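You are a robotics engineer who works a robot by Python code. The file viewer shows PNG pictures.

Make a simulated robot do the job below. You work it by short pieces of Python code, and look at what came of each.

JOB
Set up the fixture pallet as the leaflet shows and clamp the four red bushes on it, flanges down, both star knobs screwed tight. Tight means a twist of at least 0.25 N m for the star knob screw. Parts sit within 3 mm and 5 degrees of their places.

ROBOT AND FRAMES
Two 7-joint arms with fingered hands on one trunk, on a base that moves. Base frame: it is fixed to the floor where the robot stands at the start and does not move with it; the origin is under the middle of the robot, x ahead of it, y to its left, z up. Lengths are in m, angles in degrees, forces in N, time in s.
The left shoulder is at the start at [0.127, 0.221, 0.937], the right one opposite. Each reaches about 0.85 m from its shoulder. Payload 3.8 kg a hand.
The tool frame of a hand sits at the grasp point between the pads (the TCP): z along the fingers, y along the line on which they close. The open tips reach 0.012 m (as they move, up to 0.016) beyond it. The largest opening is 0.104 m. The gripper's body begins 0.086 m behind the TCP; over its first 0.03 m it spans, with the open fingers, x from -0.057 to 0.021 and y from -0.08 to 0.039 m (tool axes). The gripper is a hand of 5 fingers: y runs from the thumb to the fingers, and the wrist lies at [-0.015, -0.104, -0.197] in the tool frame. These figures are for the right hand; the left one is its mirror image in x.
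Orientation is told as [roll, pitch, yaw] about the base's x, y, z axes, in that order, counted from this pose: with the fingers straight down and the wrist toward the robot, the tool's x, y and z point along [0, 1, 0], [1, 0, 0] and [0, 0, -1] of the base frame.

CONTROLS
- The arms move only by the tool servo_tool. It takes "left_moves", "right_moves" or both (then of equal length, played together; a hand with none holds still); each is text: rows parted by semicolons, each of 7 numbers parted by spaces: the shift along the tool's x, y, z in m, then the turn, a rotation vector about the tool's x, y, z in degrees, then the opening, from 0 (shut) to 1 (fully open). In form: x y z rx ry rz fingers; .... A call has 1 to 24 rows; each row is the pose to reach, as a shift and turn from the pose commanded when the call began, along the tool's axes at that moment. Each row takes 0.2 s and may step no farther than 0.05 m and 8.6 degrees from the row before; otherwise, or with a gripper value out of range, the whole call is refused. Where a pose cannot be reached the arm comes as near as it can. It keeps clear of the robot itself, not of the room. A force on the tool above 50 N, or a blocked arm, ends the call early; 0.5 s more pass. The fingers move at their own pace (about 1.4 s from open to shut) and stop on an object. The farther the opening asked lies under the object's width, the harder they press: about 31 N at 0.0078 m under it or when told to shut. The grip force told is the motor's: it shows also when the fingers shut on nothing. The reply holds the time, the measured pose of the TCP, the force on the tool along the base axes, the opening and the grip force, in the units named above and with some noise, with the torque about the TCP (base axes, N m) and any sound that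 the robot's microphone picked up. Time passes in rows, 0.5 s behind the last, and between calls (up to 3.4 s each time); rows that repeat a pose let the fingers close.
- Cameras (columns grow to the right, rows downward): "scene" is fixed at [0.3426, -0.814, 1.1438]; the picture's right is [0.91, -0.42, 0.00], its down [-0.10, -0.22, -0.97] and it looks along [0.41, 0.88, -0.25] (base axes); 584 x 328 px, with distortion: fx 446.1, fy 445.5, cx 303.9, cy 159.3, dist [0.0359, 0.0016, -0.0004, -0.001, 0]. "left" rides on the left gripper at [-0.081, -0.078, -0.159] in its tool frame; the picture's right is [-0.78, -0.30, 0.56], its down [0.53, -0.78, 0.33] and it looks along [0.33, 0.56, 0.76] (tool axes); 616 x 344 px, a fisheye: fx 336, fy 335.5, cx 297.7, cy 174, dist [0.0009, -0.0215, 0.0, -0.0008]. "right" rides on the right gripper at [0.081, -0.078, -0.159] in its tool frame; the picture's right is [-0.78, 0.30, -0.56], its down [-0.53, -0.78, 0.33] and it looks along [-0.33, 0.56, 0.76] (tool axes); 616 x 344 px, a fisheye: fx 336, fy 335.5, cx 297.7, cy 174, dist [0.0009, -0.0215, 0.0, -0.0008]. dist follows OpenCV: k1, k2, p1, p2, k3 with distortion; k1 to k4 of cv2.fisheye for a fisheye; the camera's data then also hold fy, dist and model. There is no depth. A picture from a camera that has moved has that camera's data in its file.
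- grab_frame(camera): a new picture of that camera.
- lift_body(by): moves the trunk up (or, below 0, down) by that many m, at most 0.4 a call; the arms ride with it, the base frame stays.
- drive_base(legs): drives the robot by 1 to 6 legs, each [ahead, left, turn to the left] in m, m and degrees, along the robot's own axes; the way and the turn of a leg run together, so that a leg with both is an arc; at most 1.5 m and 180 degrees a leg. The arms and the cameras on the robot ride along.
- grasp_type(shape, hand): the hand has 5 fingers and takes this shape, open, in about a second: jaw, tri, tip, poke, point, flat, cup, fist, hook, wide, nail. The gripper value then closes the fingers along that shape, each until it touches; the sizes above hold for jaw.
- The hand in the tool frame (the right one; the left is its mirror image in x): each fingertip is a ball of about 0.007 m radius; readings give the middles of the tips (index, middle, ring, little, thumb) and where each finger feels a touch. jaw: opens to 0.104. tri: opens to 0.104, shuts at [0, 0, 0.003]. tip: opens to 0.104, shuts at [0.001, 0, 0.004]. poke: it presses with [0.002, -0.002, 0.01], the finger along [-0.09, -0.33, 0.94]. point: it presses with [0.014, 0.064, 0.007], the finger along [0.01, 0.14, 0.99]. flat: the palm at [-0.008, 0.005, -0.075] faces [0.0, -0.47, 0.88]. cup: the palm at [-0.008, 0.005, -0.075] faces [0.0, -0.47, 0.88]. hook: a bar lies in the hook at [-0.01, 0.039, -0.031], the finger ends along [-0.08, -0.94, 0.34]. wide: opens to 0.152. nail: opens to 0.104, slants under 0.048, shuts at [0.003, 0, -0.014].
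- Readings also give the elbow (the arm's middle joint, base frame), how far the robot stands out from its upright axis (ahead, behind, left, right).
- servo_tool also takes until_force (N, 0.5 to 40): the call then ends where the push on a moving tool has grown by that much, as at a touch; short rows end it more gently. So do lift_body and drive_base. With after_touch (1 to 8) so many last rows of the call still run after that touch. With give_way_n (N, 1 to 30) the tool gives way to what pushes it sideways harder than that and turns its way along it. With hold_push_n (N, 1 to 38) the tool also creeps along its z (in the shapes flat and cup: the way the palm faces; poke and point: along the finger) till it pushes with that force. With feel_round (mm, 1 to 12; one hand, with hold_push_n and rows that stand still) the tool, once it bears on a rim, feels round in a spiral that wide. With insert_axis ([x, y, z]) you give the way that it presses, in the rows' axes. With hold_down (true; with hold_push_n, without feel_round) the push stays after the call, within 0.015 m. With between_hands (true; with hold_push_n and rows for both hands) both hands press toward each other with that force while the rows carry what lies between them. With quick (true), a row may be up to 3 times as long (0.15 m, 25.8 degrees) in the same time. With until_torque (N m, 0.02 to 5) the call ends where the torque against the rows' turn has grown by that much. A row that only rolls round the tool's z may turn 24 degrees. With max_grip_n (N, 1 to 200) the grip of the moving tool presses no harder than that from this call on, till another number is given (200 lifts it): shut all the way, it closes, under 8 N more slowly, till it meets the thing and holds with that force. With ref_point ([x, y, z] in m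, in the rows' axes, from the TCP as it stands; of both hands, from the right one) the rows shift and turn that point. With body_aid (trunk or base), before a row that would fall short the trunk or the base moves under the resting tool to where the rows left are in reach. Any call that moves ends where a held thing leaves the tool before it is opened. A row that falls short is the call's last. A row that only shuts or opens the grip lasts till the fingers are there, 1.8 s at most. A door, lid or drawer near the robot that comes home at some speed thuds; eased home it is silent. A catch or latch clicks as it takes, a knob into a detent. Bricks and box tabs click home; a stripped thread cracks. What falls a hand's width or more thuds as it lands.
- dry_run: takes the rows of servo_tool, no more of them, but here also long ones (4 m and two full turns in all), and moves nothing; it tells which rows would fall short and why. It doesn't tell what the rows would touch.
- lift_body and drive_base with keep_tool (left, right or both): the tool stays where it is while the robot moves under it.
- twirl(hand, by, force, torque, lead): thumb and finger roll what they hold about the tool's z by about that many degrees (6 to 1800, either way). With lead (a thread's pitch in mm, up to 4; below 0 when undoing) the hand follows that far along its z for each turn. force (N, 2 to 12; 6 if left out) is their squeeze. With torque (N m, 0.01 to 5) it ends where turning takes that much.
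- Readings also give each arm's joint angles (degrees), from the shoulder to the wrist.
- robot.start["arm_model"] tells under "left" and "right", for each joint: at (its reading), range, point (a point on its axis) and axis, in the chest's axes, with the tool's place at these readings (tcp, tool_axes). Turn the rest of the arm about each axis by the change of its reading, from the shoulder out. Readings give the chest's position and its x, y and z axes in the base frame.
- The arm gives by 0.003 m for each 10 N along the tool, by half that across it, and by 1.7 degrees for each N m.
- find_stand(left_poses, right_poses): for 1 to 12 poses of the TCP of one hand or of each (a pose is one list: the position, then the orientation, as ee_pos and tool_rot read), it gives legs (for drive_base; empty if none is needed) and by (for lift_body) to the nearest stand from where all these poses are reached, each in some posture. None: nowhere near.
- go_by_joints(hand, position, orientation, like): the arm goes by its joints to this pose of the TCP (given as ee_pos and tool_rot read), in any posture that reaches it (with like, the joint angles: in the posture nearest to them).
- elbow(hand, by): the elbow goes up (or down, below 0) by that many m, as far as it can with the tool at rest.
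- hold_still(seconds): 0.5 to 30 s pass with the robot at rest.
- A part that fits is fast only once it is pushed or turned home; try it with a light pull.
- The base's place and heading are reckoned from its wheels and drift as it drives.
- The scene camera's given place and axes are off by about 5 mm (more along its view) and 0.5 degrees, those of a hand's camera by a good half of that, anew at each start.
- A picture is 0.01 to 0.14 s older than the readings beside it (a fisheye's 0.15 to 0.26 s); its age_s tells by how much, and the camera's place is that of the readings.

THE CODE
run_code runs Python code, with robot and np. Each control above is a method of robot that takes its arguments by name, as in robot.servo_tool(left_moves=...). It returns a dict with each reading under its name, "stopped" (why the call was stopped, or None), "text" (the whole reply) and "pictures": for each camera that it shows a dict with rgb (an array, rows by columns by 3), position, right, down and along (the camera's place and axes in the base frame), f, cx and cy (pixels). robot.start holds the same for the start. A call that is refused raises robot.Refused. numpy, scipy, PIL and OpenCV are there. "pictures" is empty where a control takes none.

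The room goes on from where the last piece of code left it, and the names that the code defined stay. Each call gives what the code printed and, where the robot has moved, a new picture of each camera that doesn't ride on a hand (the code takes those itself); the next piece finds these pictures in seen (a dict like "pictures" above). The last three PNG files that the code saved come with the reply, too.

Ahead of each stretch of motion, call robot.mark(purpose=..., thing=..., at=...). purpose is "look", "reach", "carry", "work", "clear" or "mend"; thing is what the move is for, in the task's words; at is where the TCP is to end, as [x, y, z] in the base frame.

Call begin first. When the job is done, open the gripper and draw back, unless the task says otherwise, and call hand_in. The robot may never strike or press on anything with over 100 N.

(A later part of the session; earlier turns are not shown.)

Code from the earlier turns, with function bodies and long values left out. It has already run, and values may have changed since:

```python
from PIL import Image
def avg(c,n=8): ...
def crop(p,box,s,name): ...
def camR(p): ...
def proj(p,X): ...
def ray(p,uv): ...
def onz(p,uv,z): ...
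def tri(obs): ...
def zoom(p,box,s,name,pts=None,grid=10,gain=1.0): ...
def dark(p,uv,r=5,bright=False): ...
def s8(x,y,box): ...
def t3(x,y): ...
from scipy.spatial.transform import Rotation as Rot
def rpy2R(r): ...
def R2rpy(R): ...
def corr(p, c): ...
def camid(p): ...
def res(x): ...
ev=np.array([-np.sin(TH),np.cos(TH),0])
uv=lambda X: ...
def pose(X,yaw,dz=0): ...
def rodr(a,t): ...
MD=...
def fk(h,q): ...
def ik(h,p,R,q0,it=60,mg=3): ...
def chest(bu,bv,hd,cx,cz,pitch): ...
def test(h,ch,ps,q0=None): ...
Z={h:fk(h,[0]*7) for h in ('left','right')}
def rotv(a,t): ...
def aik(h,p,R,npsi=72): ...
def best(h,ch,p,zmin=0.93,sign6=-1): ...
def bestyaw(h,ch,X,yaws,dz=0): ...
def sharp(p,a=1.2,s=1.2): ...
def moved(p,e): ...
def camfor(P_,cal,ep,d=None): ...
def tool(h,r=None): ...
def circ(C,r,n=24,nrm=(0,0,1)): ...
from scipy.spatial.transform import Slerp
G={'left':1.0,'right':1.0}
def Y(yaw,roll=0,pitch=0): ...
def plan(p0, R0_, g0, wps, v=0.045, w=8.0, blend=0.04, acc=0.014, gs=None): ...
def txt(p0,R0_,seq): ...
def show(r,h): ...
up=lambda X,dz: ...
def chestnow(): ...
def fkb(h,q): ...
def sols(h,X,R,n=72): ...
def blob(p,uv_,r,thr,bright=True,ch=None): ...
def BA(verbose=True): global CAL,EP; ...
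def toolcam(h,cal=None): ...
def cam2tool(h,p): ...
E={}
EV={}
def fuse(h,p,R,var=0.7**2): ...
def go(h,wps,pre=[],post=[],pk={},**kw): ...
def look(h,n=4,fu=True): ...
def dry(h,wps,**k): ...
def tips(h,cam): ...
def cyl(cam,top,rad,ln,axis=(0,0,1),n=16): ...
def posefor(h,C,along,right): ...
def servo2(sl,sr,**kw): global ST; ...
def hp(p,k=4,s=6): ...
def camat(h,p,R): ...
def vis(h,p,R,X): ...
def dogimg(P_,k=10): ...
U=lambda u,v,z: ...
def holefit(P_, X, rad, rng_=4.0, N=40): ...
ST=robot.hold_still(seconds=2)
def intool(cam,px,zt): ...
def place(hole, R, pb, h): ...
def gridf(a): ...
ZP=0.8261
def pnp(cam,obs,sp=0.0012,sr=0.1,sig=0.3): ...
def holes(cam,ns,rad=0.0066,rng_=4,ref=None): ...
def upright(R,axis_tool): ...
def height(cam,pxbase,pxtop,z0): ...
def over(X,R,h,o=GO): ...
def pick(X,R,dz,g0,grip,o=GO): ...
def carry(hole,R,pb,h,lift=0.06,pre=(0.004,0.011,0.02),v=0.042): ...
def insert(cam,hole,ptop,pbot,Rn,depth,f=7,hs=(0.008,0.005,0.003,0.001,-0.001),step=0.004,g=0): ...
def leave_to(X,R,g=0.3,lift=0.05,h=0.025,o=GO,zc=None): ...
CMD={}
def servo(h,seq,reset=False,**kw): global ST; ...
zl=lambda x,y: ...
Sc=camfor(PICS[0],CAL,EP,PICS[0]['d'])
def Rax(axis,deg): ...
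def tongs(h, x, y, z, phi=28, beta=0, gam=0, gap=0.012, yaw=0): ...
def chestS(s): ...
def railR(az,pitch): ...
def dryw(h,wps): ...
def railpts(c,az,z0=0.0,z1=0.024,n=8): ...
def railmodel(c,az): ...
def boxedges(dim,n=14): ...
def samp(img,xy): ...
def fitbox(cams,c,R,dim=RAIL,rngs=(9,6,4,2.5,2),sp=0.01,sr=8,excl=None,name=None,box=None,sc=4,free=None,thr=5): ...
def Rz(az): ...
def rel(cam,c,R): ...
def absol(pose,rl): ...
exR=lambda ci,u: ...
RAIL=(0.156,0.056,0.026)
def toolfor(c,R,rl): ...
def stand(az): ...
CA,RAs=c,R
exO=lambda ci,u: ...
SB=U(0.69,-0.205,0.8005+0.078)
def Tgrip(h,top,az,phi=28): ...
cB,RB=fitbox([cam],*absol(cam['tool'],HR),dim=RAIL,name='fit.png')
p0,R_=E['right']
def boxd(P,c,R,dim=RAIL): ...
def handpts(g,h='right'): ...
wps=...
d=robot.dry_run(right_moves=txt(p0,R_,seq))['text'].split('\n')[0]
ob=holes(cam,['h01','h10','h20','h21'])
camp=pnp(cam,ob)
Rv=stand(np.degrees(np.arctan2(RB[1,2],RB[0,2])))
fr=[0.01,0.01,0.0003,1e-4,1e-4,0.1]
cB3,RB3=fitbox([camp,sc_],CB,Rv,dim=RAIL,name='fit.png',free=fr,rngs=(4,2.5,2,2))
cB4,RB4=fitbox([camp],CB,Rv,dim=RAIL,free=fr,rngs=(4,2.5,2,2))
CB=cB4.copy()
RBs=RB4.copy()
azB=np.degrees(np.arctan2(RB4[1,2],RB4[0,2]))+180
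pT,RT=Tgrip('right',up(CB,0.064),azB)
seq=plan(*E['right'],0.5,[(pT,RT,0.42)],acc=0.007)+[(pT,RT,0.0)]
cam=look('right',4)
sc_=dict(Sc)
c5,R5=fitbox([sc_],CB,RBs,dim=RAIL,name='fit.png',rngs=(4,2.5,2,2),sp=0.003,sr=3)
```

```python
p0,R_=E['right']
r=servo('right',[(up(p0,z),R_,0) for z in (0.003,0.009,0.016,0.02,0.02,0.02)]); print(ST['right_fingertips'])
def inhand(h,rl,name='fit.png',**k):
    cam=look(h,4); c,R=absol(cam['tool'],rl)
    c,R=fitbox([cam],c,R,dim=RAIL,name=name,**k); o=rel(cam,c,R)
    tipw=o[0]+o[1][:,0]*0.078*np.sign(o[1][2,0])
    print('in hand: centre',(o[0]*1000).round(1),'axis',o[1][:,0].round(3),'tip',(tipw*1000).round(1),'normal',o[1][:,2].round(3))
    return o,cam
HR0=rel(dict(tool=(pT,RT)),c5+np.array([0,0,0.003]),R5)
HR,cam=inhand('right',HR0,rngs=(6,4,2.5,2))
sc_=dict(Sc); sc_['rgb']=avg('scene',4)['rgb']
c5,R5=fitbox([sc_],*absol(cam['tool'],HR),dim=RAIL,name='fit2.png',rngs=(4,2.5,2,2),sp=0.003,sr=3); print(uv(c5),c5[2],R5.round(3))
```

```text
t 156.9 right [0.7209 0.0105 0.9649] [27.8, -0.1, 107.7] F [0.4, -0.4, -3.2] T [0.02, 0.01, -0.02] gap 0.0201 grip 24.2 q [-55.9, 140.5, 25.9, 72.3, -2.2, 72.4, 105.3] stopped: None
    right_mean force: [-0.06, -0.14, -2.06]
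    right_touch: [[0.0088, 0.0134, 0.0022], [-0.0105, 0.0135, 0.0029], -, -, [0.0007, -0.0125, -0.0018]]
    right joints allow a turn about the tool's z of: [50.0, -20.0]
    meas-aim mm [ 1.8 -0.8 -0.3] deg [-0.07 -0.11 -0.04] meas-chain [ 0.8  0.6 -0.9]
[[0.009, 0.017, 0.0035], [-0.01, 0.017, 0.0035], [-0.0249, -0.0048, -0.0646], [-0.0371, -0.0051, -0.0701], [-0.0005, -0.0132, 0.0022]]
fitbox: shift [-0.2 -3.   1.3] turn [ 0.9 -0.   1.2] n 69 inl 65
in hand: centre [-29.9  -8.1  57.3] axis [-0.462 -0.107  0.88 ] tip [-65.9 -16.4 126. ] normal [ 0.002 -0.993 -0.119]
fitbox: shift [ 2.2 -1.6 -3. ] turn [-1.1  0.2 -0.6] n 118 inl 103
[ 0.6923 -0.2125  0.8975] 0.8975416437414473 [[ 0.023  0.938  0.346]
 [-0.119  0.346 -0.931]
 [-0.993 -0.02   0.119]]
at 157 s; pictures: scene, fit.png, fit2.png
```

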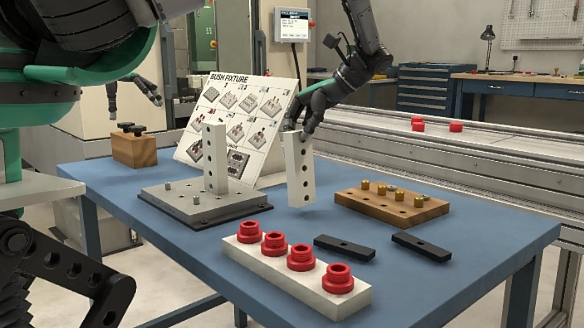

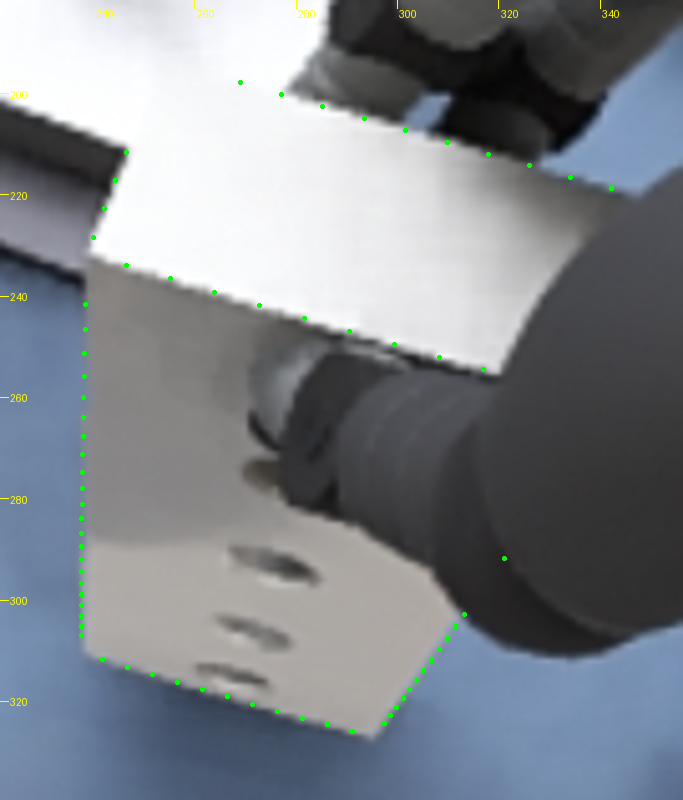

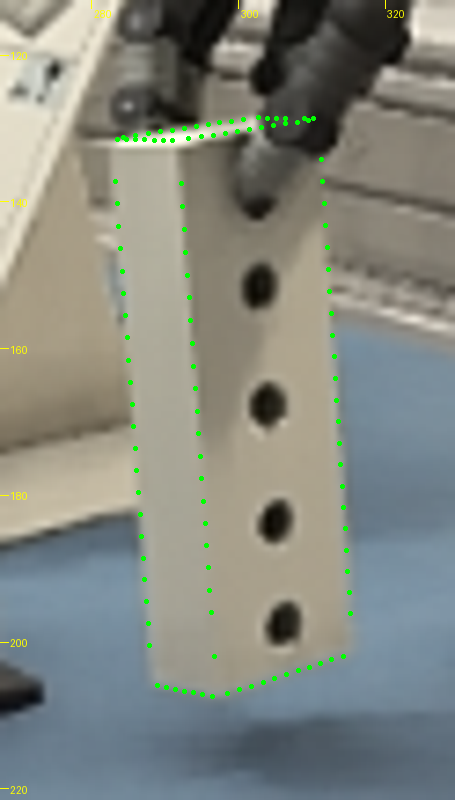

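```python
for h in ('left','right'): print(h,MD[h]['rg'].T, Z[h][2].round(3))
pA,RA_=Tgrip('left',up(CA,0.064),np.degrees(np.arctan2(RAs[1,2],RAs[0,2])))
print(pA,R2rpy(RA_))
Q,El,mg=sols('left',up(pA,0.05),RA_,24)
for q,e,m in zip(Q,El,mg): print(q.round(0),e.round(2),uv(e).round(2),m.round(0))
```

```text
left [[ -66.  -23. -147.    2. -164. -115. -172.]
 [ 170.  147.  147.  144.  164.  115.  172.]] [[ 0.04   0.152  0.   ]
 [ 0.04   0.221  0.   ]
 [ 0.04   0.221 -0.088]
 [ 0.069  0.221 -0.292]
 [ 0.04   0.221 -0.397]
 [ 0.04   0.221 -0.62 ]
 [ 0.04   0.221 -0.675]]
right [[ -66.  -23. -147.    2. -164. -115. -172.]
 [ 170.  147.  147.  144.  164.  115.  172.]] [[ 0.04  -0.152  0.   ]
 [ 0.04  -0.221  0.   ]
 [ 0.04  -0.221 -0.088]
 [ 0.069 -0.221 -0.292]
 [ 0.04  -0.221 -0.397]
 [ 0.04  -0.221 -0.62 ]
 [ 0.04  -0.221 -0.675]]
[0.5784 0.1371 0.972 ] [-28.       0.      15.6813]
[  26.  -15.  -19.  119.   15. -103.   19.] [0.24 0.14 0.94] [0.27 0.06 0.94] 8.0
[ 31.  -3. -25. 119.  26. -99.  31.] [0.23 0.2  0.94] [0.28 0.12 0.94] 16.0
[ 38.   9. -31. 119.  36. -93.  41.] [0.22 0.26 0.96] [0.28 0.19 0.96] 22.0
[ 46.  20. -40. 119.  45. -85.  51.] [0.2  0.32 1.  ] [0.29 0.24 1.  ] 25.0
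[ 56.  30. -51. 119.  52. -76.  59.] [0.19 0.36 1.04] [0.29 0.29 1.04] 25.0
[ 70.  37. -65. 119.  58. -66.  66.] [0.19 0.39 1.1 ] [0.3  0.32 1.1 ] 25.0
[ 87.  41. -82. 119.  63. -55.  73.] [0.19 0.41 1.16] [0.3  0.33 1.16] 25.0
[ 105.   40. -101.  119.   68.  -44.   80.] [0.19 0.41 1.23] [0.3  0.33 1.23] 25.0
[ 121.   36. -117.  119.   71.  -32.   87.] [0.19 0.39 1.29] [0.3  0.32 1.29] 25.0
[ 134.   28. -131.  119.   72.  -21.   96.] [0.2  0.36 1.35] [0.3  0.28 1.35] 16.0
[ 145.   19. -141.  119.   62.   -9.  114.] [0.21 0.31 1.39] [0.29 0.23 1.39] 6.0
[  31.   -3.  -25.  119. -154.   99. -149.] [0.23 0.2  0.94] [0.28 0.12 0.94] 10.0
[  38.    9.  -31.  119. -144.   93. -139.] [0.22 0.26 0.96] [0.28 0.19 0.96] 20.0
[  46.   20.  -40.  119. -135.   85. -129.] [0.2  0.32 1.  ] [0.29 0.24 1.  ] 25.0
[  56.   30.  -51.  119. -128.   76. -121.] [0.19 0.36 1.04] [0.29 0.29 1.04] 25.0
[  70.   37.  -65.  119. -122.   66. -114.] [0.19 0.39 1.1 ] [0.3  0.32 1.1 ] 25.0
[  87.   41.  -82.  119. -117.   55. -107.] [0.19 0.41 1.16] [0.3  0.33 1.16] 25.0
[ 105.   40. -101.  119. -112.   44. -100.] [0.19 0.41 1.23] [0.3  0.33 1.23] 25.0
[ 121.   36. -117.  119. -109.   32.  -93.] [0.19 0.39 1.29] [0.3  0.32 1.29] 25.0
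[ 134.   28. -131.  119. -108.   21.  -84.] [0.2  0.36 1.35] [0.3  0.28 1.35] 16.0
[ 145.   19. -141.  119. -118.    9.  -66.] [0.21 0.31 1.39] [0.29 0.23 1.39] 6.0
[-59. 144.  63. 119.  71. -32.  87.] [0.19 0.39 1.29] [0.3  0.32 1.29] 3.0
[ -59.  144.   63.  119. -109.   32.  -93.] [0.19 0.39 1.29] [0.3  0.32 1.29] 3.0
at 157 s; pictures: none, as the robot has not moved
```

```python
M=np.diag([-1.,1,1])
def mirror_rl(rl):
    c=M@rl[0]; a=M@rl[1][:,0]; n=M@rl[1][:,2]; return c,np.c_[a,np.cross(n,a),n]
HH={'right':HR,'left':mirror_rl(HR)}
def railpose(h,x,y,z,beta=0,gam=0,yaw=0,gap=0.012,tw=0):
    # robot frame; inner bottom edge middle at (x,y+-gap/2,z); beta>0: top leans outward; gam>0: bottom leans forward
    s=1 if h=='left' else -1
    Rr=Rax([0,0,1],yaw)@Rax([0,1,0],-gam)@Rax([1,0,0],-s*beta)@Rax([0,0,1],s*tw)
    a=Rr@np.array([0,0,-1.]); n=Rr@np.array([-1.,0,0]); R=np.c_[a,np.cross(n,a),n]
    e=np.array([x,y,z])+Rax([0,0,1],yaw)@np.array([0,s*gap/2,0])
    return e+Rr@np.array([0,s*0.028,0.078]),R
def tongs2(h,*a,**k): return toolfor(*railpose(h,*a,**k),HH[h])
def iks(h,p,R,s=0.0,n=36):
    cp,cR=chestS(s); r=aik(h,cR.T@(p-cp),cR.T@R,n)
    if r is None: return None
    Q,El,mg,w=r; return Q,El@cR.T+cp,mg,cR@w+cp
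for gam in (0,10,20):
  for beta in (0,8):
    out=[]
    for x in np.arange(0.33,0.58,0.02):
        p,R=tongs2('right',x,0,0.001,beta,gam); r=iks('right',p,R)
        out.append('%.2f:%s'%(x,'--' if r is None else int(r[0][0,3])))
    print(gam,beta,' '.join(out))
p,R=tongs2('right',0.42,0,0.001,0,10); print(p,R2rpy(R)); Q,El,mg,w=iks('right',p,R,n=18); print('wrist',w)
for q,e,m in zip(Q,El,mg):
    if m>0: print(q.round(0),e.round(2),m.round(0))
```

```text
0 0 0.33:51 0.35:50 0.37:48 0.39:46 0.41:43 0.43:40 0.45:35 0.47:30 0.49:19 0.51:-- 0.53:-- 0.55:-- 0.57:--
0 8 0.33:41 0.35:40 0.37:38 0.39:35 0.41:31 0.43:25 0.45:-- 0.47:-- 0.49:-- 0.51:-- 0.53:-- 0.55:-- 0.57:--
10 0 0.33:35 0.35:35 0.37:34 0.39:32 0.41:30 0.43:26 0.45:19 0.47:-- 0.49:-- 0.51:-- 0.53:-- 0.55:-- 0.57:--
10 8 0.33:-- 0.35:-- 0.37:-- 0.39:-- 0.41:-- 0.43:-- 0.45:-- 0.47:-- 0.49:-- 0.51:-- 0.53:-- 0.55:-- 0.57:--
20 0 0.33:-- 0.35:-- 0.37:-- 0.39:-- 0.41:-- 0.43:-- 0.45:-- 0.47:-- 0.49:-- 0.51:-- 0.53:-- 0.55:-- 0.57:--
20 8 0.33:-- 0.35:-- 0.37:-- 0.39:-- 0.41:-- 0.43:-- 0.45:-- 0.47:-- 0.49:-- 0.51:-- 0.53:-- 0.55:-- 0.57:--
[ 0.3962 -0.0342  0.1421] [ 28.2423 -16.1081  -3.2059]
wrist [ 0.2439 -0.1324  0.2733]
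[  23.   -8.   -1.   28.  153.  -36. -146.] [ 0.15 -0.18  0.58] 11.0
[  24.  -14.   19.   28.  129.  -39. -140.] [ 0.15 -0.16  0.59] 9.0
[  26.  -18.   39.   28.  107.  -43. -136.] [ 0.16 -0.15  0.59] 5.0
[  30.  -21.   60.   28.   87.  -47. -136.] [ 0.17 -0.14  0.59] 2.0
[  41.  -23.  103.   28.   51.  -56. -140.] [ 0.2  -0.13  0.6 ] 0.0
[  46.  -21.  124.   28.   33.  -59. -144.] [ 0.22 -0.14  0.6 ] 2.0
[  50.  -17.  144.   28.   16.  -61. -149.] [ 0.23 -0.15  0.6 ] 3.0
[  49.    2. -138.   28.  -52.  -55. -168.] [ 0.23 -0.21  0.59] 4.0
[  45.    5. -118.   28.  -70.  -51. -171.] [ 0.22 -0.22  0.59] 1.0
[  40.    7.  -98.   28.  -88.  -47. -172.] [ 0.2  -0.23  0.59] 0.0
[  35.    6.  -78.   28. -108.  -42. -171.] [ 0.18 -0.22  0.58] 1.0
[  30.    4.  -59.   28. -131.  -38. -167.] [ 0.17 -0.22  0.58] 5.0
[  26.    1.  -39.   28. -155.  -36. -161.] [ 0.16 -0.21  0.58] 9.0
[ 23.  -8.  -1.  28. -27.  36.  34.] [ 0.15 -0.18  0.58] 15.0
[ 24. -14.  19.  28. -51.  39.  40.] [ 0.15 -0.16  0.59] 9.0
[ 26. -18.  39.  28. -73.  43.  44.] [ 0.16 -0.15  0.59] 5.0
[ 30. -21.  60.  28. -93.  47.  44.] [ 0.17 -0.14  0.59] 2.0
[  41.  -23.  103.   28. -129.   56.   40.] [ 0.2  -0.13  0.6 ] 0.0
[  46.  -21.  124.   28. -147.   59.   36.] [ 0.22 -0.14  0.6 ] 2.0
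[  50.  -17.  144.   28. -164.   61.   31.] [ 0.23 -0.15  0.6 ] 0.0
[  49.    2. -138.   28.  128.   55.   12.] [ 0.23 -0.21  0.59] 9.0
[  45.    5. -118.   28.  110.   51.    9.] [ 0.22 -0.22  0.59] 26.0
[ 40.   7. -98.  28.  92.  47.   8.] [ 0.2  -0.23  0.59] 26.0
[ 35.   6. -78.  28.  72.  42.   9.] [ 0.18 -0.22  0.58] 26.0
[ 30.   4. -59.  28.  49.  38.  13.] [ 0.17 -0.22  0.58] 26.0
[ 26.   1. -39.  28.  25.  36.  19.] [ 0.16 -0.21  0.58] 24.0
[ 24.  -3. -20.  28.  -1.  35.  27.] [ 0.15 -0.19  0.58] 20.0
at 157 s; pictures: none, as the robot has not moved
```

```python
def Rob(p,R):
    x,y,hd=ST['robot x, y, heading']; Rr=Rz(hd); return np.array([x,y,0])+Rr@p,Rr@R
def unRob(p,R):
    x,y,hd=ST['robot x, y, heading']; Rr=Rz(hd); return Rr.T@(p-np.array([x,y,0])),Rr.T@R
print(unRob(*E['right'])[0], unRob(pA,RA_)[0])
p0,R_=E['right']
pw,Rw=Rob(*tongs2('right',0.45,-0.12,0.90,0,0))
print(pw,uv(pw),R2rpy(Rw))
sl=Slerp([0,1],Rot.from_matrix([R_,Rw]))
for t in (0,0.33,0.66,1):
    print('--',t)
    Q,El,mg=sols('right',p0*(1-t)+pw*t,sl(t).as_matrix(),18)
    for q,e,m in zip(Q,El,mg): print(q.round(0),unRob(e,np.eye(3))[0].round(2),m.round(0))
print(robot.dry_run(right_moves=txt(p0,R_,[(pw,Rw,0)]))['text'])
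```

```text
[ 0.4812 -0.2437  0.9652] [ 0.4394 -0.0587  0.972 ]
[0.6435 0.0662 1.0431] [ 0.6343 -0.127   1.0431] [27.6827 -6.1231 32.5024]
-- 0
[ 114.  -12.  131.   72. -100. -103. -111.] [ 0.32 -0.18  1.27] 11.0
[ 107.   53. -119.   72.  150.  -77.  -59.] [ 0.24 -0.44  1.22] 14.0
[ 86.  55. -86.  72. 132. -84. -50.] [ 0.23 -0.44  1.17] 31.0
[ 66.  51. -55.  72. 115. -93. -44.] [ 0.23 -0.43  1.11] 22.0
[  54.   42.  -30.   72.   99. -104.  -41.] [ 0.23 -0.41  1.06] 11.0
[114. -12. 131.  72.  80. 103.  69.] [ 0.32 -0.18  1.27] 11.0
[ 121.   44. -145.   72.  -11.   73.  110.] [ 0.25 -0.41  1.27] 2.0
[ 107.   53. -119.   72.  -30.   77.  121.] [ 0.24 -0.44  1.22] 28.0
[ 86.  55. -86.  72. -48.  84. 130.] [ 0.23 -0.44  1.17] 31.0
[ 66.  51. -55.  72. -65.  93. 136.] [ 0.23 -0.43  1.11] 22.0
[ 54.  42. -30.  72. -81. 104. 139.] [ 0.23 -0.41  1.06] 11.0
[-59. 136.  35.  72. -11.  73. 110.] [ 0.25 -0.41  1.27] 7.0
-- 0.33
[ 126.  -20.  134.   97.  -88.  -93. -104.] [ 0.29 -0.14  1.32] 3.0
[ 123.   66. -130.   97.  146.  -51.  -35.] [ 0.18 -0.48  1.24] 17.0
[ 82.  70. -80.  97. 125. -61. -23.] [ 0.17 -0.49  1.17] 39.0
[ 49.  61. -37.  97. 108. -74. -16.] [ 0.17 -0.47  1.1 ] 41.0
[ 37.  47. -15.  97.  93. -88. -14.] [ 0.17 -0.43  1.04] 27.0
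[  34.   32.   -1.   97.   79. -102.  -15.] [ 0.19 -0.38  0.99] 13.0
[126. -20. 134.  97.  92.  93.  76.] [ 0.29 -0.14  1.32] 3.0
[ 123.   66. -130.   97.  -34.   51.  145.] [ 0.18 -0.48  1.24] 17.0
[ 82.  70. -80.  97. -55.  61. 157.] [ 0.17 -0.49  1.17] 15.0
[ 49.  61. -37.  97. -72.  74. 164.] [ 0.17 -0.47  1.1 ] 8.0
[ 37.  47. -15.  97. -87.  88. 166.] [ 0.17 -0.43  1.04] 6.0
[  34.   32.   -1.   97. -101.  102.  165.] [ 0.19 -0.38  0.99] 7.0
[ -34.  143.    6.   97. -161.  -47.  -72.] [ 0.21 -0.4   1.36] 3.0
[-57. 114.  50.  97. 146. -51. -35.] [ 0.18 -0.48  1.24] 9.0
[-34. 143.   6.  97.  19.  47. 108.] [ 0.21 -0.4   1.36] 4.0
[-39. 127.  22.  97.  -8.  46. 127.] [ 0.19 -0.45  1.31] 20.0
[-57. 114.  50.  97. -34.  51. 145.] [ 0.18 -0.48  1.24] 9.0
-- 0.66
[  27.   11.   13.  119.   51. -108.    3.] [ 0.17 -0.28  0.94] 7.0
[ 64.  79. -59. 119.  99. -46.  19.] [ 0.12 -0.5   1.17] 25.0
[ 29.  64. -16. 119.  86. -62.  20.] [ 0.12 -0.48  1.08] 25.0
[ 23.  46.  -3. 119.  76. -78.  17.] [ 0.13 -0.43  1.01] 25.0
[ 24.  28.   5. 119.  64. -94.  11.] [ 0.15 -0.36  0.96] 21.0
[  64.   79.  -59.  119.  -81.   46. -161.] [ 0.12 -0.5   1.17] 11.0
[  29.   64.  -16.  119.  -94.   62. -160.] [ 0.12 -0.48  1.08] 12.0
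[  23.   46.   -3.  119. -104.   78. -163.] [ 0.13 -0.43  1.01] 9.0
[  24.   28.    5.  119. -116.   94. -169.] [ 0.15 -0.36  0.96] 3.0
[ -18.  141.   -1.  119. -147.  -20.  -67.] [ 0.16 -0.41  1.39] 6.0
[-20. 123.  10. 119. 154. -19. -17.] [ 0.14 -0.46  1.33] 10.0
[-36. 106.  33. 119. 117. -31.  11.] [ 0.12 -0.5   1.25] 25.0
[-18. 141.  -1. 119.  33.  20. 113.] [ 0.16 -0.41  1.39] 6.0
[-20. 123.  10. 119. -26.  19. 163.] [ 0.14 -0.46  1.33] 9.0
[ -36.  106.   33.  119.  -63.   31. -169.] [ 0.12 -0.5   1.25] 3.0
-- 1
[  21.    3.    6.  137.   26. -105.   23.] [ 0.15 -0.24  0.92] 7.0
[  24.  -16.   11.  137.   11. -111.    6.] [ 0.16 -0.14  0.94] 4.0
[ 147.   76. -143.  137.   60.  -40.   85.] [ 0.11 -0.5   1.25] 4.0
[ 52.  78. -44. 137.  59. -55.  73.] [ 0.11 -0.5   1.15] 7.0
[ 25.  60. -14. 137.  54. -70.  63.] [ 0.12 -0.47  1.06] 7.0
[ 21.  41.  -5. 137.  47. -84.  51.] [ 0.13 -0.41  0.99] 7.0
[ 20.  22.   1. 137.  38. -96.  38.] [ 0.14 -0.33  0.94] 7.0
[  21.    3.    6.  137. -154.  105. -157.] [ 0.15 -0.24  0.92] 7.0
[ 147.   76. -143.  137. -120.   40.  -95.] [ 0.11 -0.5   1.25] 4.0
[  52.   78.  -44.  137. -121.   55. -107.] [ 0.11 -0.5   1.15] 7.0
[  25.   60.  -14.  137. -126.   70. -117.] [ 0.12 -0.47  1.06] 7.0
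[  21.   41.   -5.  137. -133.   84. -129.] [ 0.13 -0.41  0.99] 7.0
[  20.   22.    1.  137. -142.   96. -142.] [ 0.14 -0.33  0.94] 7.0
[ -8. 141.   4. 137.  24. -13. 145.] [ 0.12 -0.4   1.41] 6.0
[-12. 122.  12. 137.  55. -25. 103.] [ 0.12 -0.47  1.34] 7.0
[-33. 104.  37. 137.  60. -40.  85.] [ 0.11 -0.5   1.25] 7.0
[  -8.  141.    4.  137. -156.   13.  -35.] [ 0.12 -0.4   1.41] 6.0
[ -12.  122.   12.  137. -125.   25.  -77.] [ 0.12 -0.47  1.34] 7.0
[ -33.  104.   37.  137. -120.   40.  -95.] [ 0.11 -0.5   1.25] 7.0
every row is in reach
right fingertips at the last pose, as now bent (base frame): [[0.652, 0.082, 1.046], [0.662, 0.069, 1.037], [0.663, 0.016, 1.089], [0.67, 0.005, 1.088], [0.631, 0.058, 1.04]]
at 157 s; pictures: scene
```

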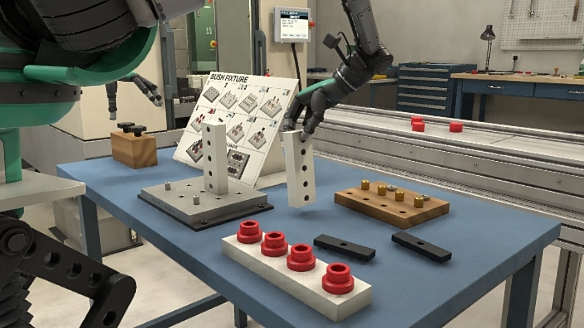

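```python
def near(h,p,R,like,n=72):
    Q,El,mg=sols(h,p,R,n); i=np.argmin(np.linalg.norm(Q-np.array(like),axis=1)); return Q[i]
def simj(h,q1,rl=None,n=11):
    q0=np.array(ST[h+'_joint angles'])
    for t in np.linspace(0,1,n):
        p,R,pts=fkb(h,q0*(1-t)+q1*t); s=''
        if rl is not None:
            c,Rr=absol((p,R),rl); tip=c+Rr[:,0]*0.078; s='tip %s %.3f tilt %.0f'%(uv(tip).round(3),tip[2],np.degrees(np.arccos(-Rr[2,0])))
        print('%.1f'%t,uv(p).round(3),round(p[2],3),R2rpy(R).round(0),'wrist',uv(pts[5]).round(2),round(pts[5][2],2),'elb',uv(pts[3]).round(2),round(pts[3][2],2),s)
pw,Rw=Rob(*tongs2('right',0.50,-0.19,0.90,0,0)); print(uv(pw),pw[2])
q1=near('right',pw,Rw,[45,55,-40,125,55,-65,60]); print(q1.round(0)); simj('right',q1,HR)
print()
q2=near('left',up(pA,0.05),RA_,[56,30,-51,119,52,-76,59]); print(q2.round(0)); simj('left',q2)
```

```text
[ 0.7038 -0.1777  1.0431] 1.0431335252594471
[ 40.  78. -31. 123.  71. -51.  54.]
0.0 [ 0.691 -0.203  0.965] 0.965 [ 28.  -0. 108.] wrist [ 0.8  -0.31  1.13] 1.13 elb [ 0.53 -0.42  1.28] 1.28 tip [ 0.691 -0.219  0.823] 0.823 tilt 6
0.1 [ 0.739 -0.212  1.   ] 1.0 [17. -9. 96.] wrist [ 0.79 -0.36  1.17] 1.17 elb [ 0.5  -0.45  1.3 ] 1.3 tip [ 0.765 -0.211  0.86 ] 0.860 tilt 11
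0.2 [ 0.783 -0.232  1.038] 1.038 [ 10. -19.  84.] wrist [ 0.77 -0.4   1.19] 1.19 elb [ 0.48 -0.49  1.31] 1.31 tip [ 0.834 -0.223  0.905] 0.905 tilt 22
0.3 [ 0.818 -0.261  1.072] 1.072 [  6. -28.  72.] wrist [ 0.74 -0.43  1.2 ] 1.2 elb [ 0.45 -0.52  1.31] 1.31 tip [ 0.888 -0.252  0.948] 0.948 tilt 30
0.4 [ 0.842 -0.293  1.095] 1.095 [  7. -35.  58.] wrist [ 0.72 -0.45  1.2 ] 1.2 elb [ 0.42 -0.55  1.3 ] 1.3 tip [ 0.921 -0.29   0.977] 0.977 tilt 34
0.5 [ 0.852 -0.319  1.103] 1.103 [ 12. -38.  43.] wrist [ 0.7  -0.46  1.19] 1.19 elb [ 0.4  -0.57  1.28] 1.28 tip [ 0.933 -0.322  0.985] 0.985 tilt 35
0.6 [ 0.85  -0.331  1.096] 1.096 [ 19. -36.  30.] wrist [ 0.68 -0.45  1.18] 1.18 elb [ 0.39 -0.58  1.25] 1.25 tip [ 0.923 -0.336  0.973] 0.973 tilt 31
0.7 [ 0.836 -0.319  1.079] 1.079 [ 24. -31.  22.] wrist [ 0.67 -0.43  1.18] 1.18 elb [ 0.38 -0.59  1.23] 1.23 tip [ 0.894 -0.323  0.948] 0.948 tilt 25
0.8 [ 0.808 -0.285  1.06 ] 1.06 [ 27. -23.  19.] wrist [ 0.65 -0.4   1.18] 1.18 elb [ 0.39 -0.59  1.2 ] 1.2 tip [ 0.847 -0.284  0.922] 0.922 tilt 16
0.9 [ 0.764 -0.233  1.047] 1.047 [ 28. -14.  23.] wrist [ 0.63 -0.35  1.18] 1.18 elb [ 0.4  -0.58  1.17] 1.17 tip [ 0.783 -0.23   0.905] 0.905 tilt 8
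1.0 [ 0.704 -0.178  1.043] 1.043 [28. -6. 33.] wrist [ 0.61 -0.31  1.2 ] 1.2 elb [ 0.42 -0.57  1.15] 1.15 tip [ 0.703 -0.178  0.9  ] 0.900 tilt nan

[ 56.  30. -51. 119.  52. -76.  59.]
0.0 [0.561 0.289 0.98 ] 0.98 [ -8. -18. -16.] wrist [0.45 0.41 1.13] 1.13 elb [0.14 0.39 1.23] 1.23 
0.1 [0.519 0.325 0.972] 0.972 [-12. -13.  -8.] wrist [0.41 0.44 1.13] 1.13 elb [0.1  0.39 1.22] 1.22 
0.2 [0.485 0.339 0.957] 0.957 [-18.  -9.  -0.] wrist [0.38 0.45 1.12] 1.12 elb [0.07 0.39 1.2 ] 1.2 
0.3 [0.464 0.332 0.937] 0.937 [-24.  -4.   6.] wrist [0.37 0.45 1.1 ] 1.1 elb [0.05 0.38 1.16] 1.16 
0.4 [0.461 0.306 0.918] 0.918 [-29.  -1.  11.] wrist [0.37 0.43 1.08] 1.08 elb [0.05 0.37 1.12] 1.12 
0.5 [0.474 0.265 0.906] 0.906 [-34.   3.  13.] wrist [0.39 0.39 1.07] 1.07 elb [0.06 0.36 1.08] 1.08 
0.6 [0.499 0.213 0.906] 0.906 [-36.   6.  14.] wrist [0.42 0.35 1.07] 1.07 elb [0.09 0.35 1.05] 1.05 
0.7 [0.529 0.153 0.919] 0.919 [-37.   8.  14.] wrist [0.45 0.29 1.08] 1.08 elb [0.13 0.34 1.03] 1.03 
0.8 [0.558 0.089 0.945] 0.945 [-35.   7.  14.] wrist [0.48 0.22 1.11] 1.11 elb [0.18 0.33 1.02] 1.02 
0.9 [0.581 0.024 0.98 ] 0.98 [-32.   5.  14.] wrist [0.5  0.15 1.15] 1.15 elb [0.24 0.31 1.02] 1.02 
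1.0 [ 0.593 -0.04   1.022] 1.022 [-28.   0.  16.] wrist [0.49 0.07 1.19] 1.19 elb [0.29 0.29 1.04] 1.04
at 157 s; pictures: none, as the robot has not moved
```

```python
pw,Rw=Rob(*tongs2('right',0.50,-0.14,0.91,22,0)); print(uv(pw),pw[2],R2rpy(Rw))
q1=near('right',pw,Rw,[45,65,-40,120,70,-50,50]); print(q1.round(0)); simj('right',q1,HR)
```

```text
[ 0.7043 -0.1791  1.0321] 1.0321465434145558 [49.7209 -4.5179 30.4333]
[ 17.  85. -19. 118. 101. -25.  39.]
0.0 [ 0.691 -0.203  0.965] 0.965 [ 28.  -0. 108.] wrist [ 0.8  -0.31  1.13] 1.13 elb [ 0.53 -0.42  1.28] 1.28 tip [ 0.691 -0.219  0.823] 0.823 tilt 6
0.1 [ 0.728 -0.2    0.998] 0.998 [ 20. -11.  98.] wrist [ 0.79 -0.35  1.15] 1.15 elb [ 0.51 -0.45  1.3 ] 1.3 tip [ 0.747 -0.191  0.856] 0.856 tilt 9
0.2 [ 0.765 -0.207  1.033] 1.033 [ 15. -22.  87.] wrist [ 0.77 -0.39  1.17] 1.17 elb [ 0.49 -0.48  1.31] 1.31 tip [ 0.806 -0.183  0.898] 0.898 tilt 20
0.3 [ 0.799 -0.226  1.065] 1.065 [ 14. -31.  75.] wrist [ 0.75 -0.42  1.17] 1.17 elb [ 0.46 -0.51  1.31] 1.31 tip [ 0.858 -0.196  0.938] 0.938 tilt 28
0.4 [ 0.824 -0.252  1.088] 1.088 [ 16. -37.  61.] wrist [ 0.73 -0.44  1.17] 1.17 elb [ 0.44 -0.53  1.3 ] 1.3 tip [ 0.896 -0.224  0.967] 0.967 tilt 33
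0.5 [ 0.839 -0.279  1.096] 1.096 [ 22. -40.  45.] wrist [ 0.71 -0.45  1.17] 1.17 elb [ 0.42 -0.55  1.29] 1.29 tip [ 0.914 -0.255  0.977] 0.977 tilt 34
0.6 [ 0.841 -0.297  1.089] 1.089 [ 30. -37.  31.] wrist [ 0.69 -0.45  1.16] 1.16 elb [ 0.41 -0.57  1.27] 1.27 tip [ 0.911 -0.275  0.966] 0.966 tilt 31
0.7 [ 0.83  -0.297  1.071] 1.071 [ 36. -31.  22.] wrist [ 0.67 -0.44  1.15] 1.15 elb [ 0.39 -0.58  1.24] 1.24 tip [ 0.886 -0.272  0.942] 0.942 tilt 26
0.8 [ 0.804 -0.276  1.05 ] 1.05 [ 41. -22.  19.] wrist [ 0.66 -0.42  1.14] 1.14 elb [ 0.39 -0.59  1.22] 1.22 tip [ 0.839 -0.242  0.915] 0.915 tilt 20
0.9 [ 0.763 -0.233  1.034] 1.034 [ 45. -13.  22.] wrist [ 0.65 -0.39  1.14] 1.14 elb [ 0.39 -0.59  1.19] 1.19 tip [ 0.773 -0.19   0.898] 0.898 tilt 18
1.0 [ 0.704 -0.179  1.032] 1.032 [50. -5. 30.] wrist [ 0.63 -0.36  1.14] 1.14 elb [ 0.39 -0.58  1.17] 1.17 tip [ 0.686 -0.129  0.9  ] 0.900 tilt 22
at 157 s; pictures: none, as the robot has not moved
```

```python
def gbj(h,p,R,like):
    global ST
    r=robot.go_by_joints(hand=h,position=[float(x) for x in p],orientation=[float(x) for x in R2rpy(R)],like=[float(x) for x in like]); ST=r; show(r,h)
    EV[h]=None; CMD.pop(h,None); fuse(h,*tool(h)); return r
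robot.mark(purpose="mend",thing="rail (tongs for the dropped dowel)",at=[float(x) for x in pw])
gbj('right',pw,Rw,q1)
HR1,cam=inhand('right',HR,rngs=(6,4,2.5,2)); T1=robot.grab_frame(camera='right'); print(T1.get('time_s'), ST['right_fingertips'])
```

```text
Traceback (most recent call last):
  File "code89", line 7, in <module>
    gbj('right',pw,Rw,q1)
    ~~~^^^^^^^^^^^^^^^^^^
  File "code89", line 4, in gbj
    r=robot.go_by_joints(hand=h,position=[float(x) for x in p],orientation=[float(x) for x in R2rpy(R)],like=[float(x) for x in like]); ST=r; show(r,h)
Refused: it found no way there; nothing moved
at 157 s; pictures: scene
```

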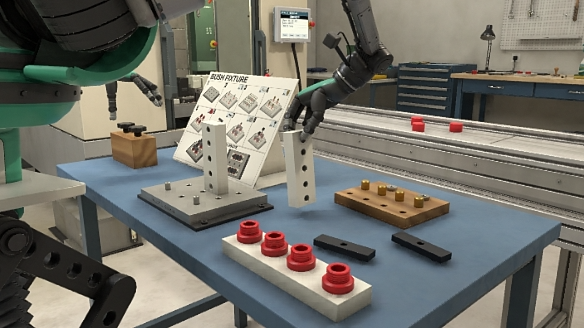

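```python
p0,R_=E['right']
sl=Slerp([0,1],Rot.from_matrix([R_,Rw]))
wps=[(up(p0,0.045),sl(0.15).as_matrix(),0),(pw,Rw,0)]
seq=plan(p0,R_,0,wps,w=6.5); print(len(seq))
d=robot.dry_run(right_moves=txt(p0,R_,seq))['text'].split('\n')[0]; print(d)
if 'every row' in d:
    r=servo('right',seq+[seq[-1]],reset=True); print(ST['right_elbow'],ST['right_fingertips'])
    HR1,cam=inhand('right',HR,rngs=(6,4,2.5,2))
```

```text
15
every row is in reach
t 160.2 right [0.7256 0.0356 1.0314] [49.5, -4.4, 30.6] F [-0.4, -0.5, -2.0] T [-0.07, -0.04, 0.01] gap 0.0196 grip 24.1 q [-13.1, 113.6, -1.8, 118.0, 14.4, 8.8, 141.6] stopped: None
    right_touch: [[0.0078, 0.0129, 0.0026], [-0.0088, 0.0116, 0.0032], -, -, [-0.0009, -0.014, 0.0007]]
    right joints allow a turn about the tool's z of: [30.0, -350.0]
    meas-aim mm [-0.2 -1.5 -0.7] deg [-0.25 -0.01  0.15] meas-chain [-0.  -0.4 -1.3]
[0.5591, -0.408, 1.2945] [[0.0078, 0.0167, 0.0046], [-0.008, 0.017, 0.0031], [-0.0251, -0.0031, -0.0665], [-0.0373, -0.0049, -0.0708], [0.0003, -0.0158, 0.0024]]
fitbox: shift [-2.   0.5  2. ] turn [ 0.4 -0.3  1.4] n 60 inl 53
in hand: centre [-27.3  -9.3  57. ] axis [-0.46  -0.108  0.881] tip [-63.2 -17.8 125.8] normal [-0.021 -0.991 -0.133]
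at 160 s; pictures: scene, fit.png
```

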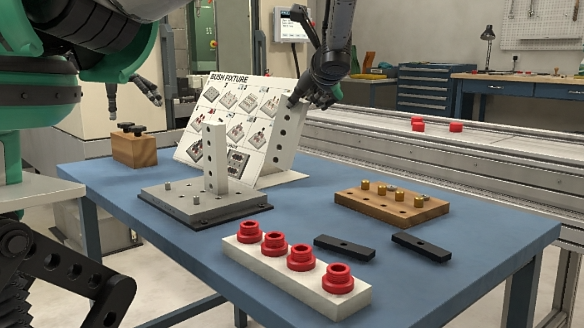

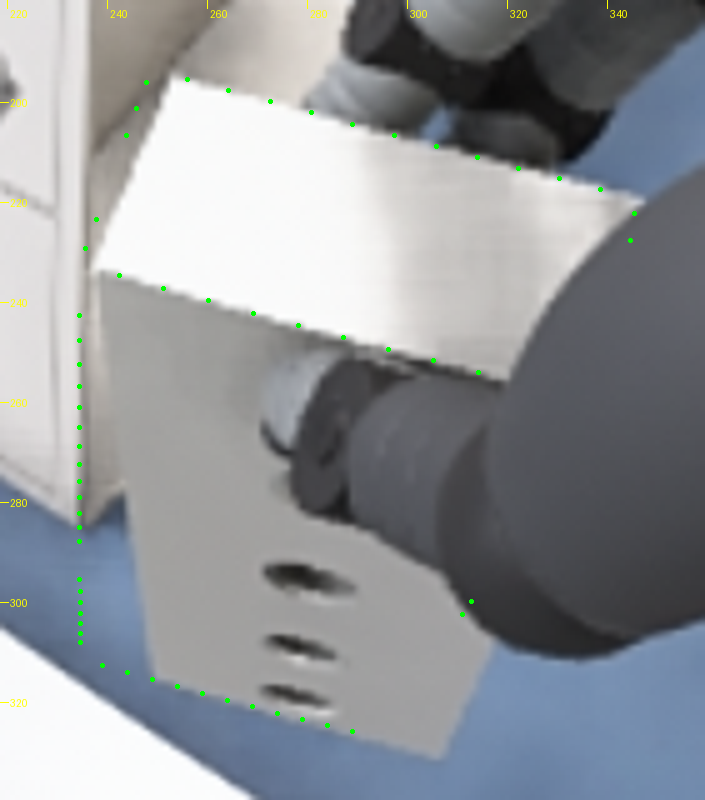

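```python
def rot_in_hand(rl,ax,deg,piv=np.array([0,0,0.003])):
    Q=Rax(ax,deg); return piv+Q@(rl[0]-piv),Q@rl[1]
HR1,cam=inhand('right',rot_in_hand(HR,[0,1,0],-5),rngs=(5,3,2.5,2))
def ang(rl): a=rl[1][:,0]; return np.degrees(np.arctan2(a[0],a[2])).round(2),np.degrees(np.arcsin(a[1])).round(2)
print(ang(HR),ang(HR1))
r=robot.grab_frame(camera='right'); print(r['text'][:300])
```

```text
fitbox: shift [-0.4  0.1 -0.3] turn [ 0.1  0.6 -1. ] n 71 inl 65
in hand: centre [-34.6  -8.4  54.9] axis [-0.53  -0.109  0.841] tip [-75.9 -16.9 120.4] normal [ 0.028 -0.993 -0.111]
(np.float64(-27.68), np.float64(-6.12)) (np.float64(-32.25), np.float64(-6.23))
taken
at 160 s; pictures: fit.png
```

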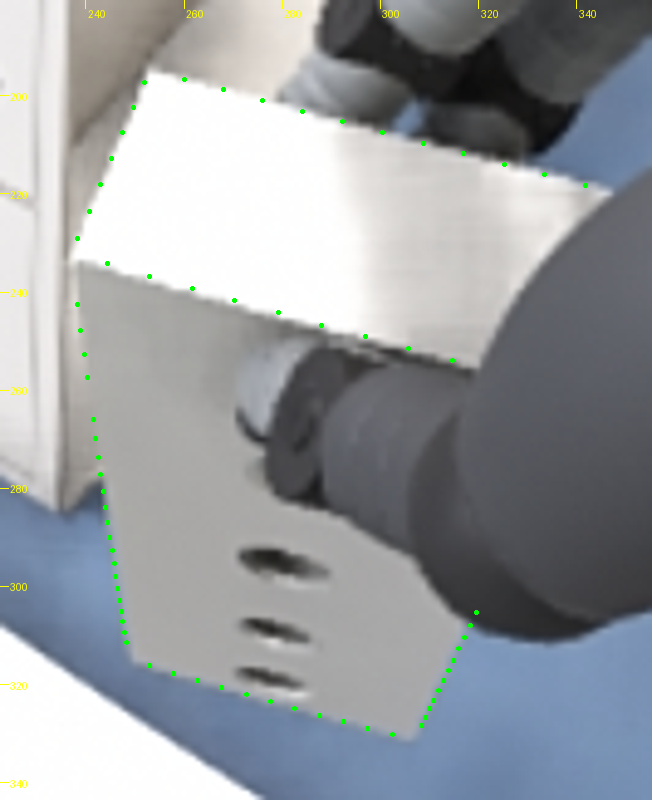

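```python
azA=np.degrees(np.arctan2(RAs[1,2],RAs[0,2]))
pA,RA_=Tgrip('left',up(CA,0.064),azA,24)
for dz,dv in ((0.06,0.04),(0.09,0.02),(0.05,0.10)):
    ppre=up(pA,dz)+dv*ev
    q2=near('left',ppre,RA_,[66,36,-60,119,56,-68,64]); print(q2.round(0)); simj('left',q2,n=6)
p0,R_=tool('left'); 
print(robot.dry_run(left_moves=txt(p0,R_,[(up(pA,0.05),RA_,0.5),(pA,RA_,0.5)]))['text'].split('\n')[0])
```

```text
[ 67.  39. -58. 119.  61. -71.  59.]
0.0 [0.56  0.288 0.98 ] 0.98 [ -8. -18. -16.] wrist [0.45 0.41 1.13] 1.13 elb [0.14 0.39 1.23] 1.23 
0.2 [0.494 0.334 0.969] 0.969 [-17. -10.  -0.] wrist [0.39 0.44 1.13] 1.13 elb [0.07 0.39 1.2 ] 1.2 
0.4 [0.476 0.305 0.944] 0.944 [-28.  -2.  11.] wrist [0.38 0.42 1.11] 1.11 elb [0.05 0.38 1.14] 1.14 
0.6 [0.511 0.221 0.939] 0.939 [-35.   3.  14.] wrist [0.42 0.35 1.1 ] 1.1 elb [0.1  0.37 1.08] 1.08 
0.8 [0.561 0.11  0.974] 0.974 [-33.   6.  14.] wrist [0.48 0.24 1.14] 1.14 elb [0.18 0.35 1.06] 1.06 
1.0 [ 0.593 -0.     1.032] 1.032 [-24.   0.  16.] wrist [0.49 0.1  1.21] 1.21 elb [0.28 0.32 1.09] 1.09 
[ 72.  36. -58. 119.  62. -75.  62.]
0.0 [0.56  0.288 0.98 ] 0.98 [ -8. -18. -16.] wrist [0.45 0.41 1.13] 1.13 elb [0.14 0.39 1.23] 1.23 
0.2 [0.494 0.335 0.975] 0.975 [-18. -10.   0.] wrist [0.39 0.45 1.14] 1.14 elb [0.07 0.39 1.2 ] 1.2 
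0.4 [0.48  0.301 0.953] 0.953 [-31.  -3.  11.] wrist [0.38 0.43 1.11] 1.11 elb [0.05 0.38 1.13] 1.13 
0.6 [0.518 0.21  0.956] 0.956 [-38.   3.  13.] wrist [0.43 0.35 1.11] 1.11 elb [0.1  0.36 1.07] 1.07 
0.8 [0.568 0.093 1.   ] 1.0 [-35.   6.  13.] wrist [0.49 0.23 1.16] 1.16 elb [0.2  0.35 1.06] 1.06 
1.0 [ 0.593 -0.02   1.062] 1.062 [-24.   0.  16.] wrist [0.49 0.08 1.24] 1.24 elb [0.3  0.31 1.11] 1.11 
[ 65.  48. -55. 118.  67. -67.  50.]
0.0 [0.56  0.288 0.98 ] 0.98 [ -8. -18. -16.] wrist [0.45 0.41 1.13] 1.13 elb [0.14 0.39 1.23] 1.23 
0.2 [0.501 0.334 0.975] 0.975 [-16. -10.  -2.] wrist [0.39 0.44 1.14] 1.14 elb [0.08 0.39 1.21] 1.21 
0.4 [0.481 0.317 0.955] 0.955 [-25.  -4.   9.] wrist [0.38 0.43 1.12] 1.12 elb [0.06 0.38 1.16] 1.16 
0.6 [0.508 0.25  0.949] 0.949 [-32.   1.  14.] wrist [0.41 0.37 1.11] 1.11 elb [0.08 0.37 1.1 ] 1.1 
0.8 [0.555 0.157 0.973] 0.973 [-31.   3.  14.] wrist [0.47 0.28 1.14] 1.14 elb [0.16 0.37 1.08] 1.08 
1.0 [0.593 0.06  1.022] 1.022 [-24.   0.  16.] wrist [0.49 0.16 1.2 ] 1.2 elb [0.24 0.35 1.1 ] 1.1 
left hand would fall short: row 1 (row 1: joint 2 at its end (1 is at the shoulder); short by 0.112 m and 13.0 degrees; another posture of the arm reaches the last pose; with body_aid the robot looks for a place from which the rows are in reach)
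at 160 s; pictures: scene
```

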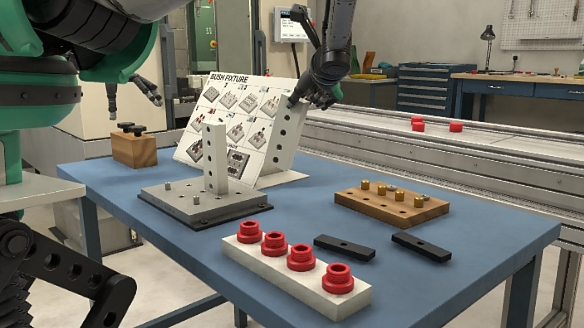

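```python
robot.mark(purpose="mend",thing="rail (tongs for the dropped dowel)",at=[float(x) for x in pA])
r=robot.grasp_type(shape='tri',hand='left'); ST=r
ppre=up(pA,0.08)+0.02*ev; q2=near('left',ppre,RA_,[66,36,-60,119,56,-68,64])
gbj('left',ppre,RA_,q2); G['left']=1.0
caml=look('left',4); Image.fromarray(caml['rgb'].astype(np.uint8)).resize((1232,688),Image.LANCZOS).save('l.png')
HR2,cam=inhand('right',HR1,rngs=(5,3,2.5,2)); print(ang(HR1),ang(HR2))
```

```text
t 165.4 left [0.5723 0.1562 1.0515] [-24.3, 0.0, 15.7] F [0.8, 0.5, -0.5] T [0.02, 0.02, -0.01] gap 0.1021 grip 0.1 q [69.0, 35.3, -57.2, 119.0, 59.8, -74.9, 61.6] stopped: None
fitbox: shift [-0.5 -1.5  0.1] turn [-1.4 -0.2 -1.4] n 70 inl 64
in hand: centre [-35.1  -9.6  53.9] axis [-0.548 -0.111  0.829] tip [-77.9 -18.3 118.6] normal [ 0.052 -0.994 -0.099]
(np.float64(-32.25), np.float64(-6.23)) (np.float64(-33.49), np.float64(-6.35))
at 165 s; pictures: scene, l.png, fit.png
```

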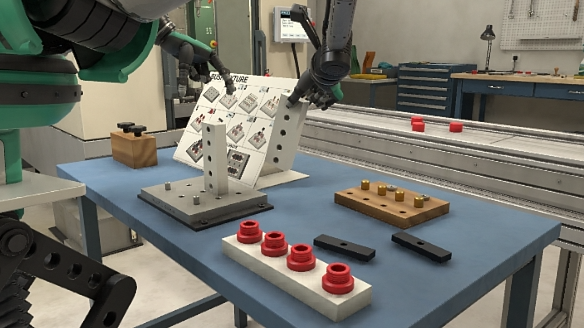

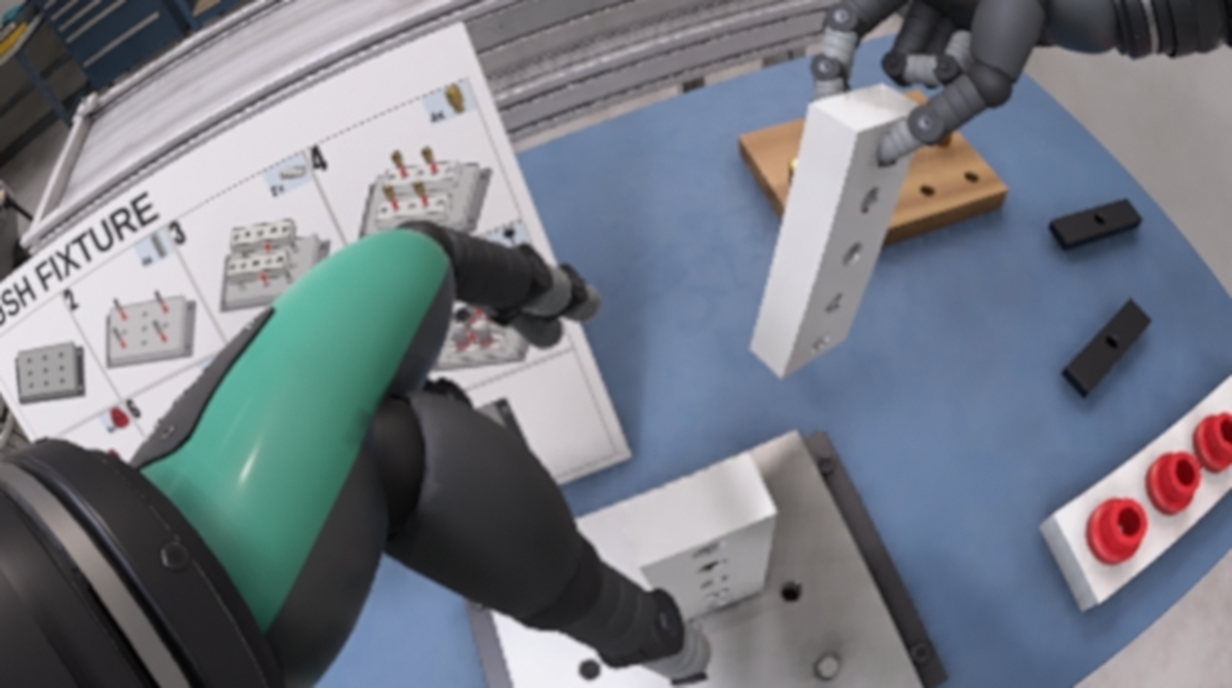

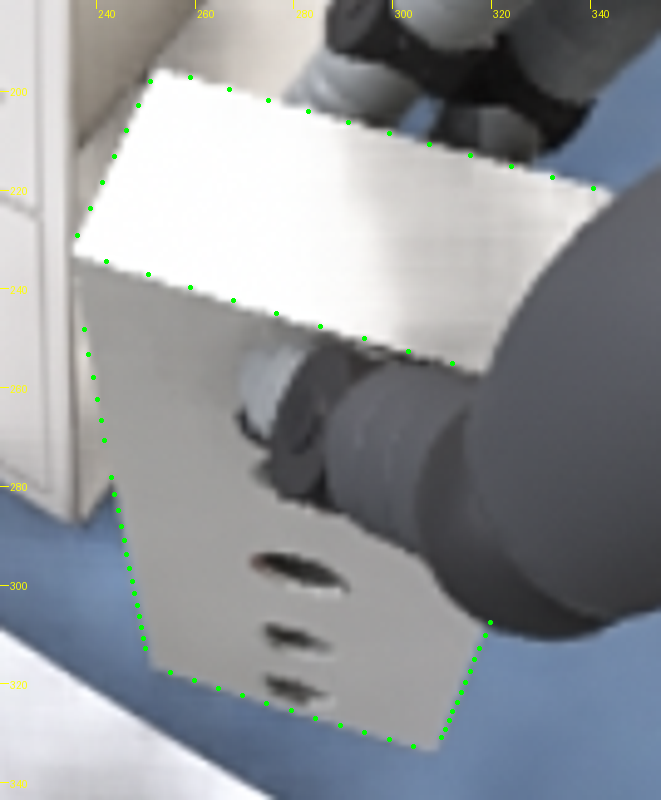

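```python
ob=holes(caml,['h10','h01','h20','h21','h11','h12'],rng_=5)
camlp=pnp(caml,ob) if len(ob)>=2 else caml
azA0=azA; RAv=stand(azA); 
cA2,RA2=fitbox([camlp],np.r_[CA[:2],ZP+0.078],RAv,dim=RAIL,name='fit.png',free=fr,rngs=(5,3,2,2)); print(uv(cA2),cA2[2],np.degrees(np.arctan2(RA2[1,2],RA2[0,2])))
cA3,RA3=fitbox([caml],np.r_[CA[:2],ZP+0.078],RAv,dim=RAIL,free=[0.01,0.01,0.002,1e-4,1e-4,0.1],rngs=(5,3,2,2)); print(uv(cA3),cA3[2],np.degrees(np.arctan2(RA3[1,2],RA3[0,2])))
print(rel(camlp,cA2,RA2)[0],rel(caml,cA3,RA3)[0])
```

```text
h10 [-1.6 -2.8] 5.8 0.25 40
   h12 [-1.3 -2.7] 6.3 0.28 40
pnp: tool shift mm [1.2 2.3 0.2] rms px 0.11
fitbox: shift [-1.  -0.2 10.8] turn [-0. -0.  1.] n 82 inl 72
[ 0.5905 -0.0413  0.9149] 0.91492176133905 16.652490580668974
fitbox: shift [-2.1 -2.7 10.2] turn [-0.  -0.   0.8] n 82 inl 75
[ 0.5887 -0.0433  0.9143] 0.9142616106502564 16.43131668972333
[ 0.0353 -0.0039  0.1341] [ 0.0355 -0.0037  0.1346]
at 165 s; pictures: fit.png
```

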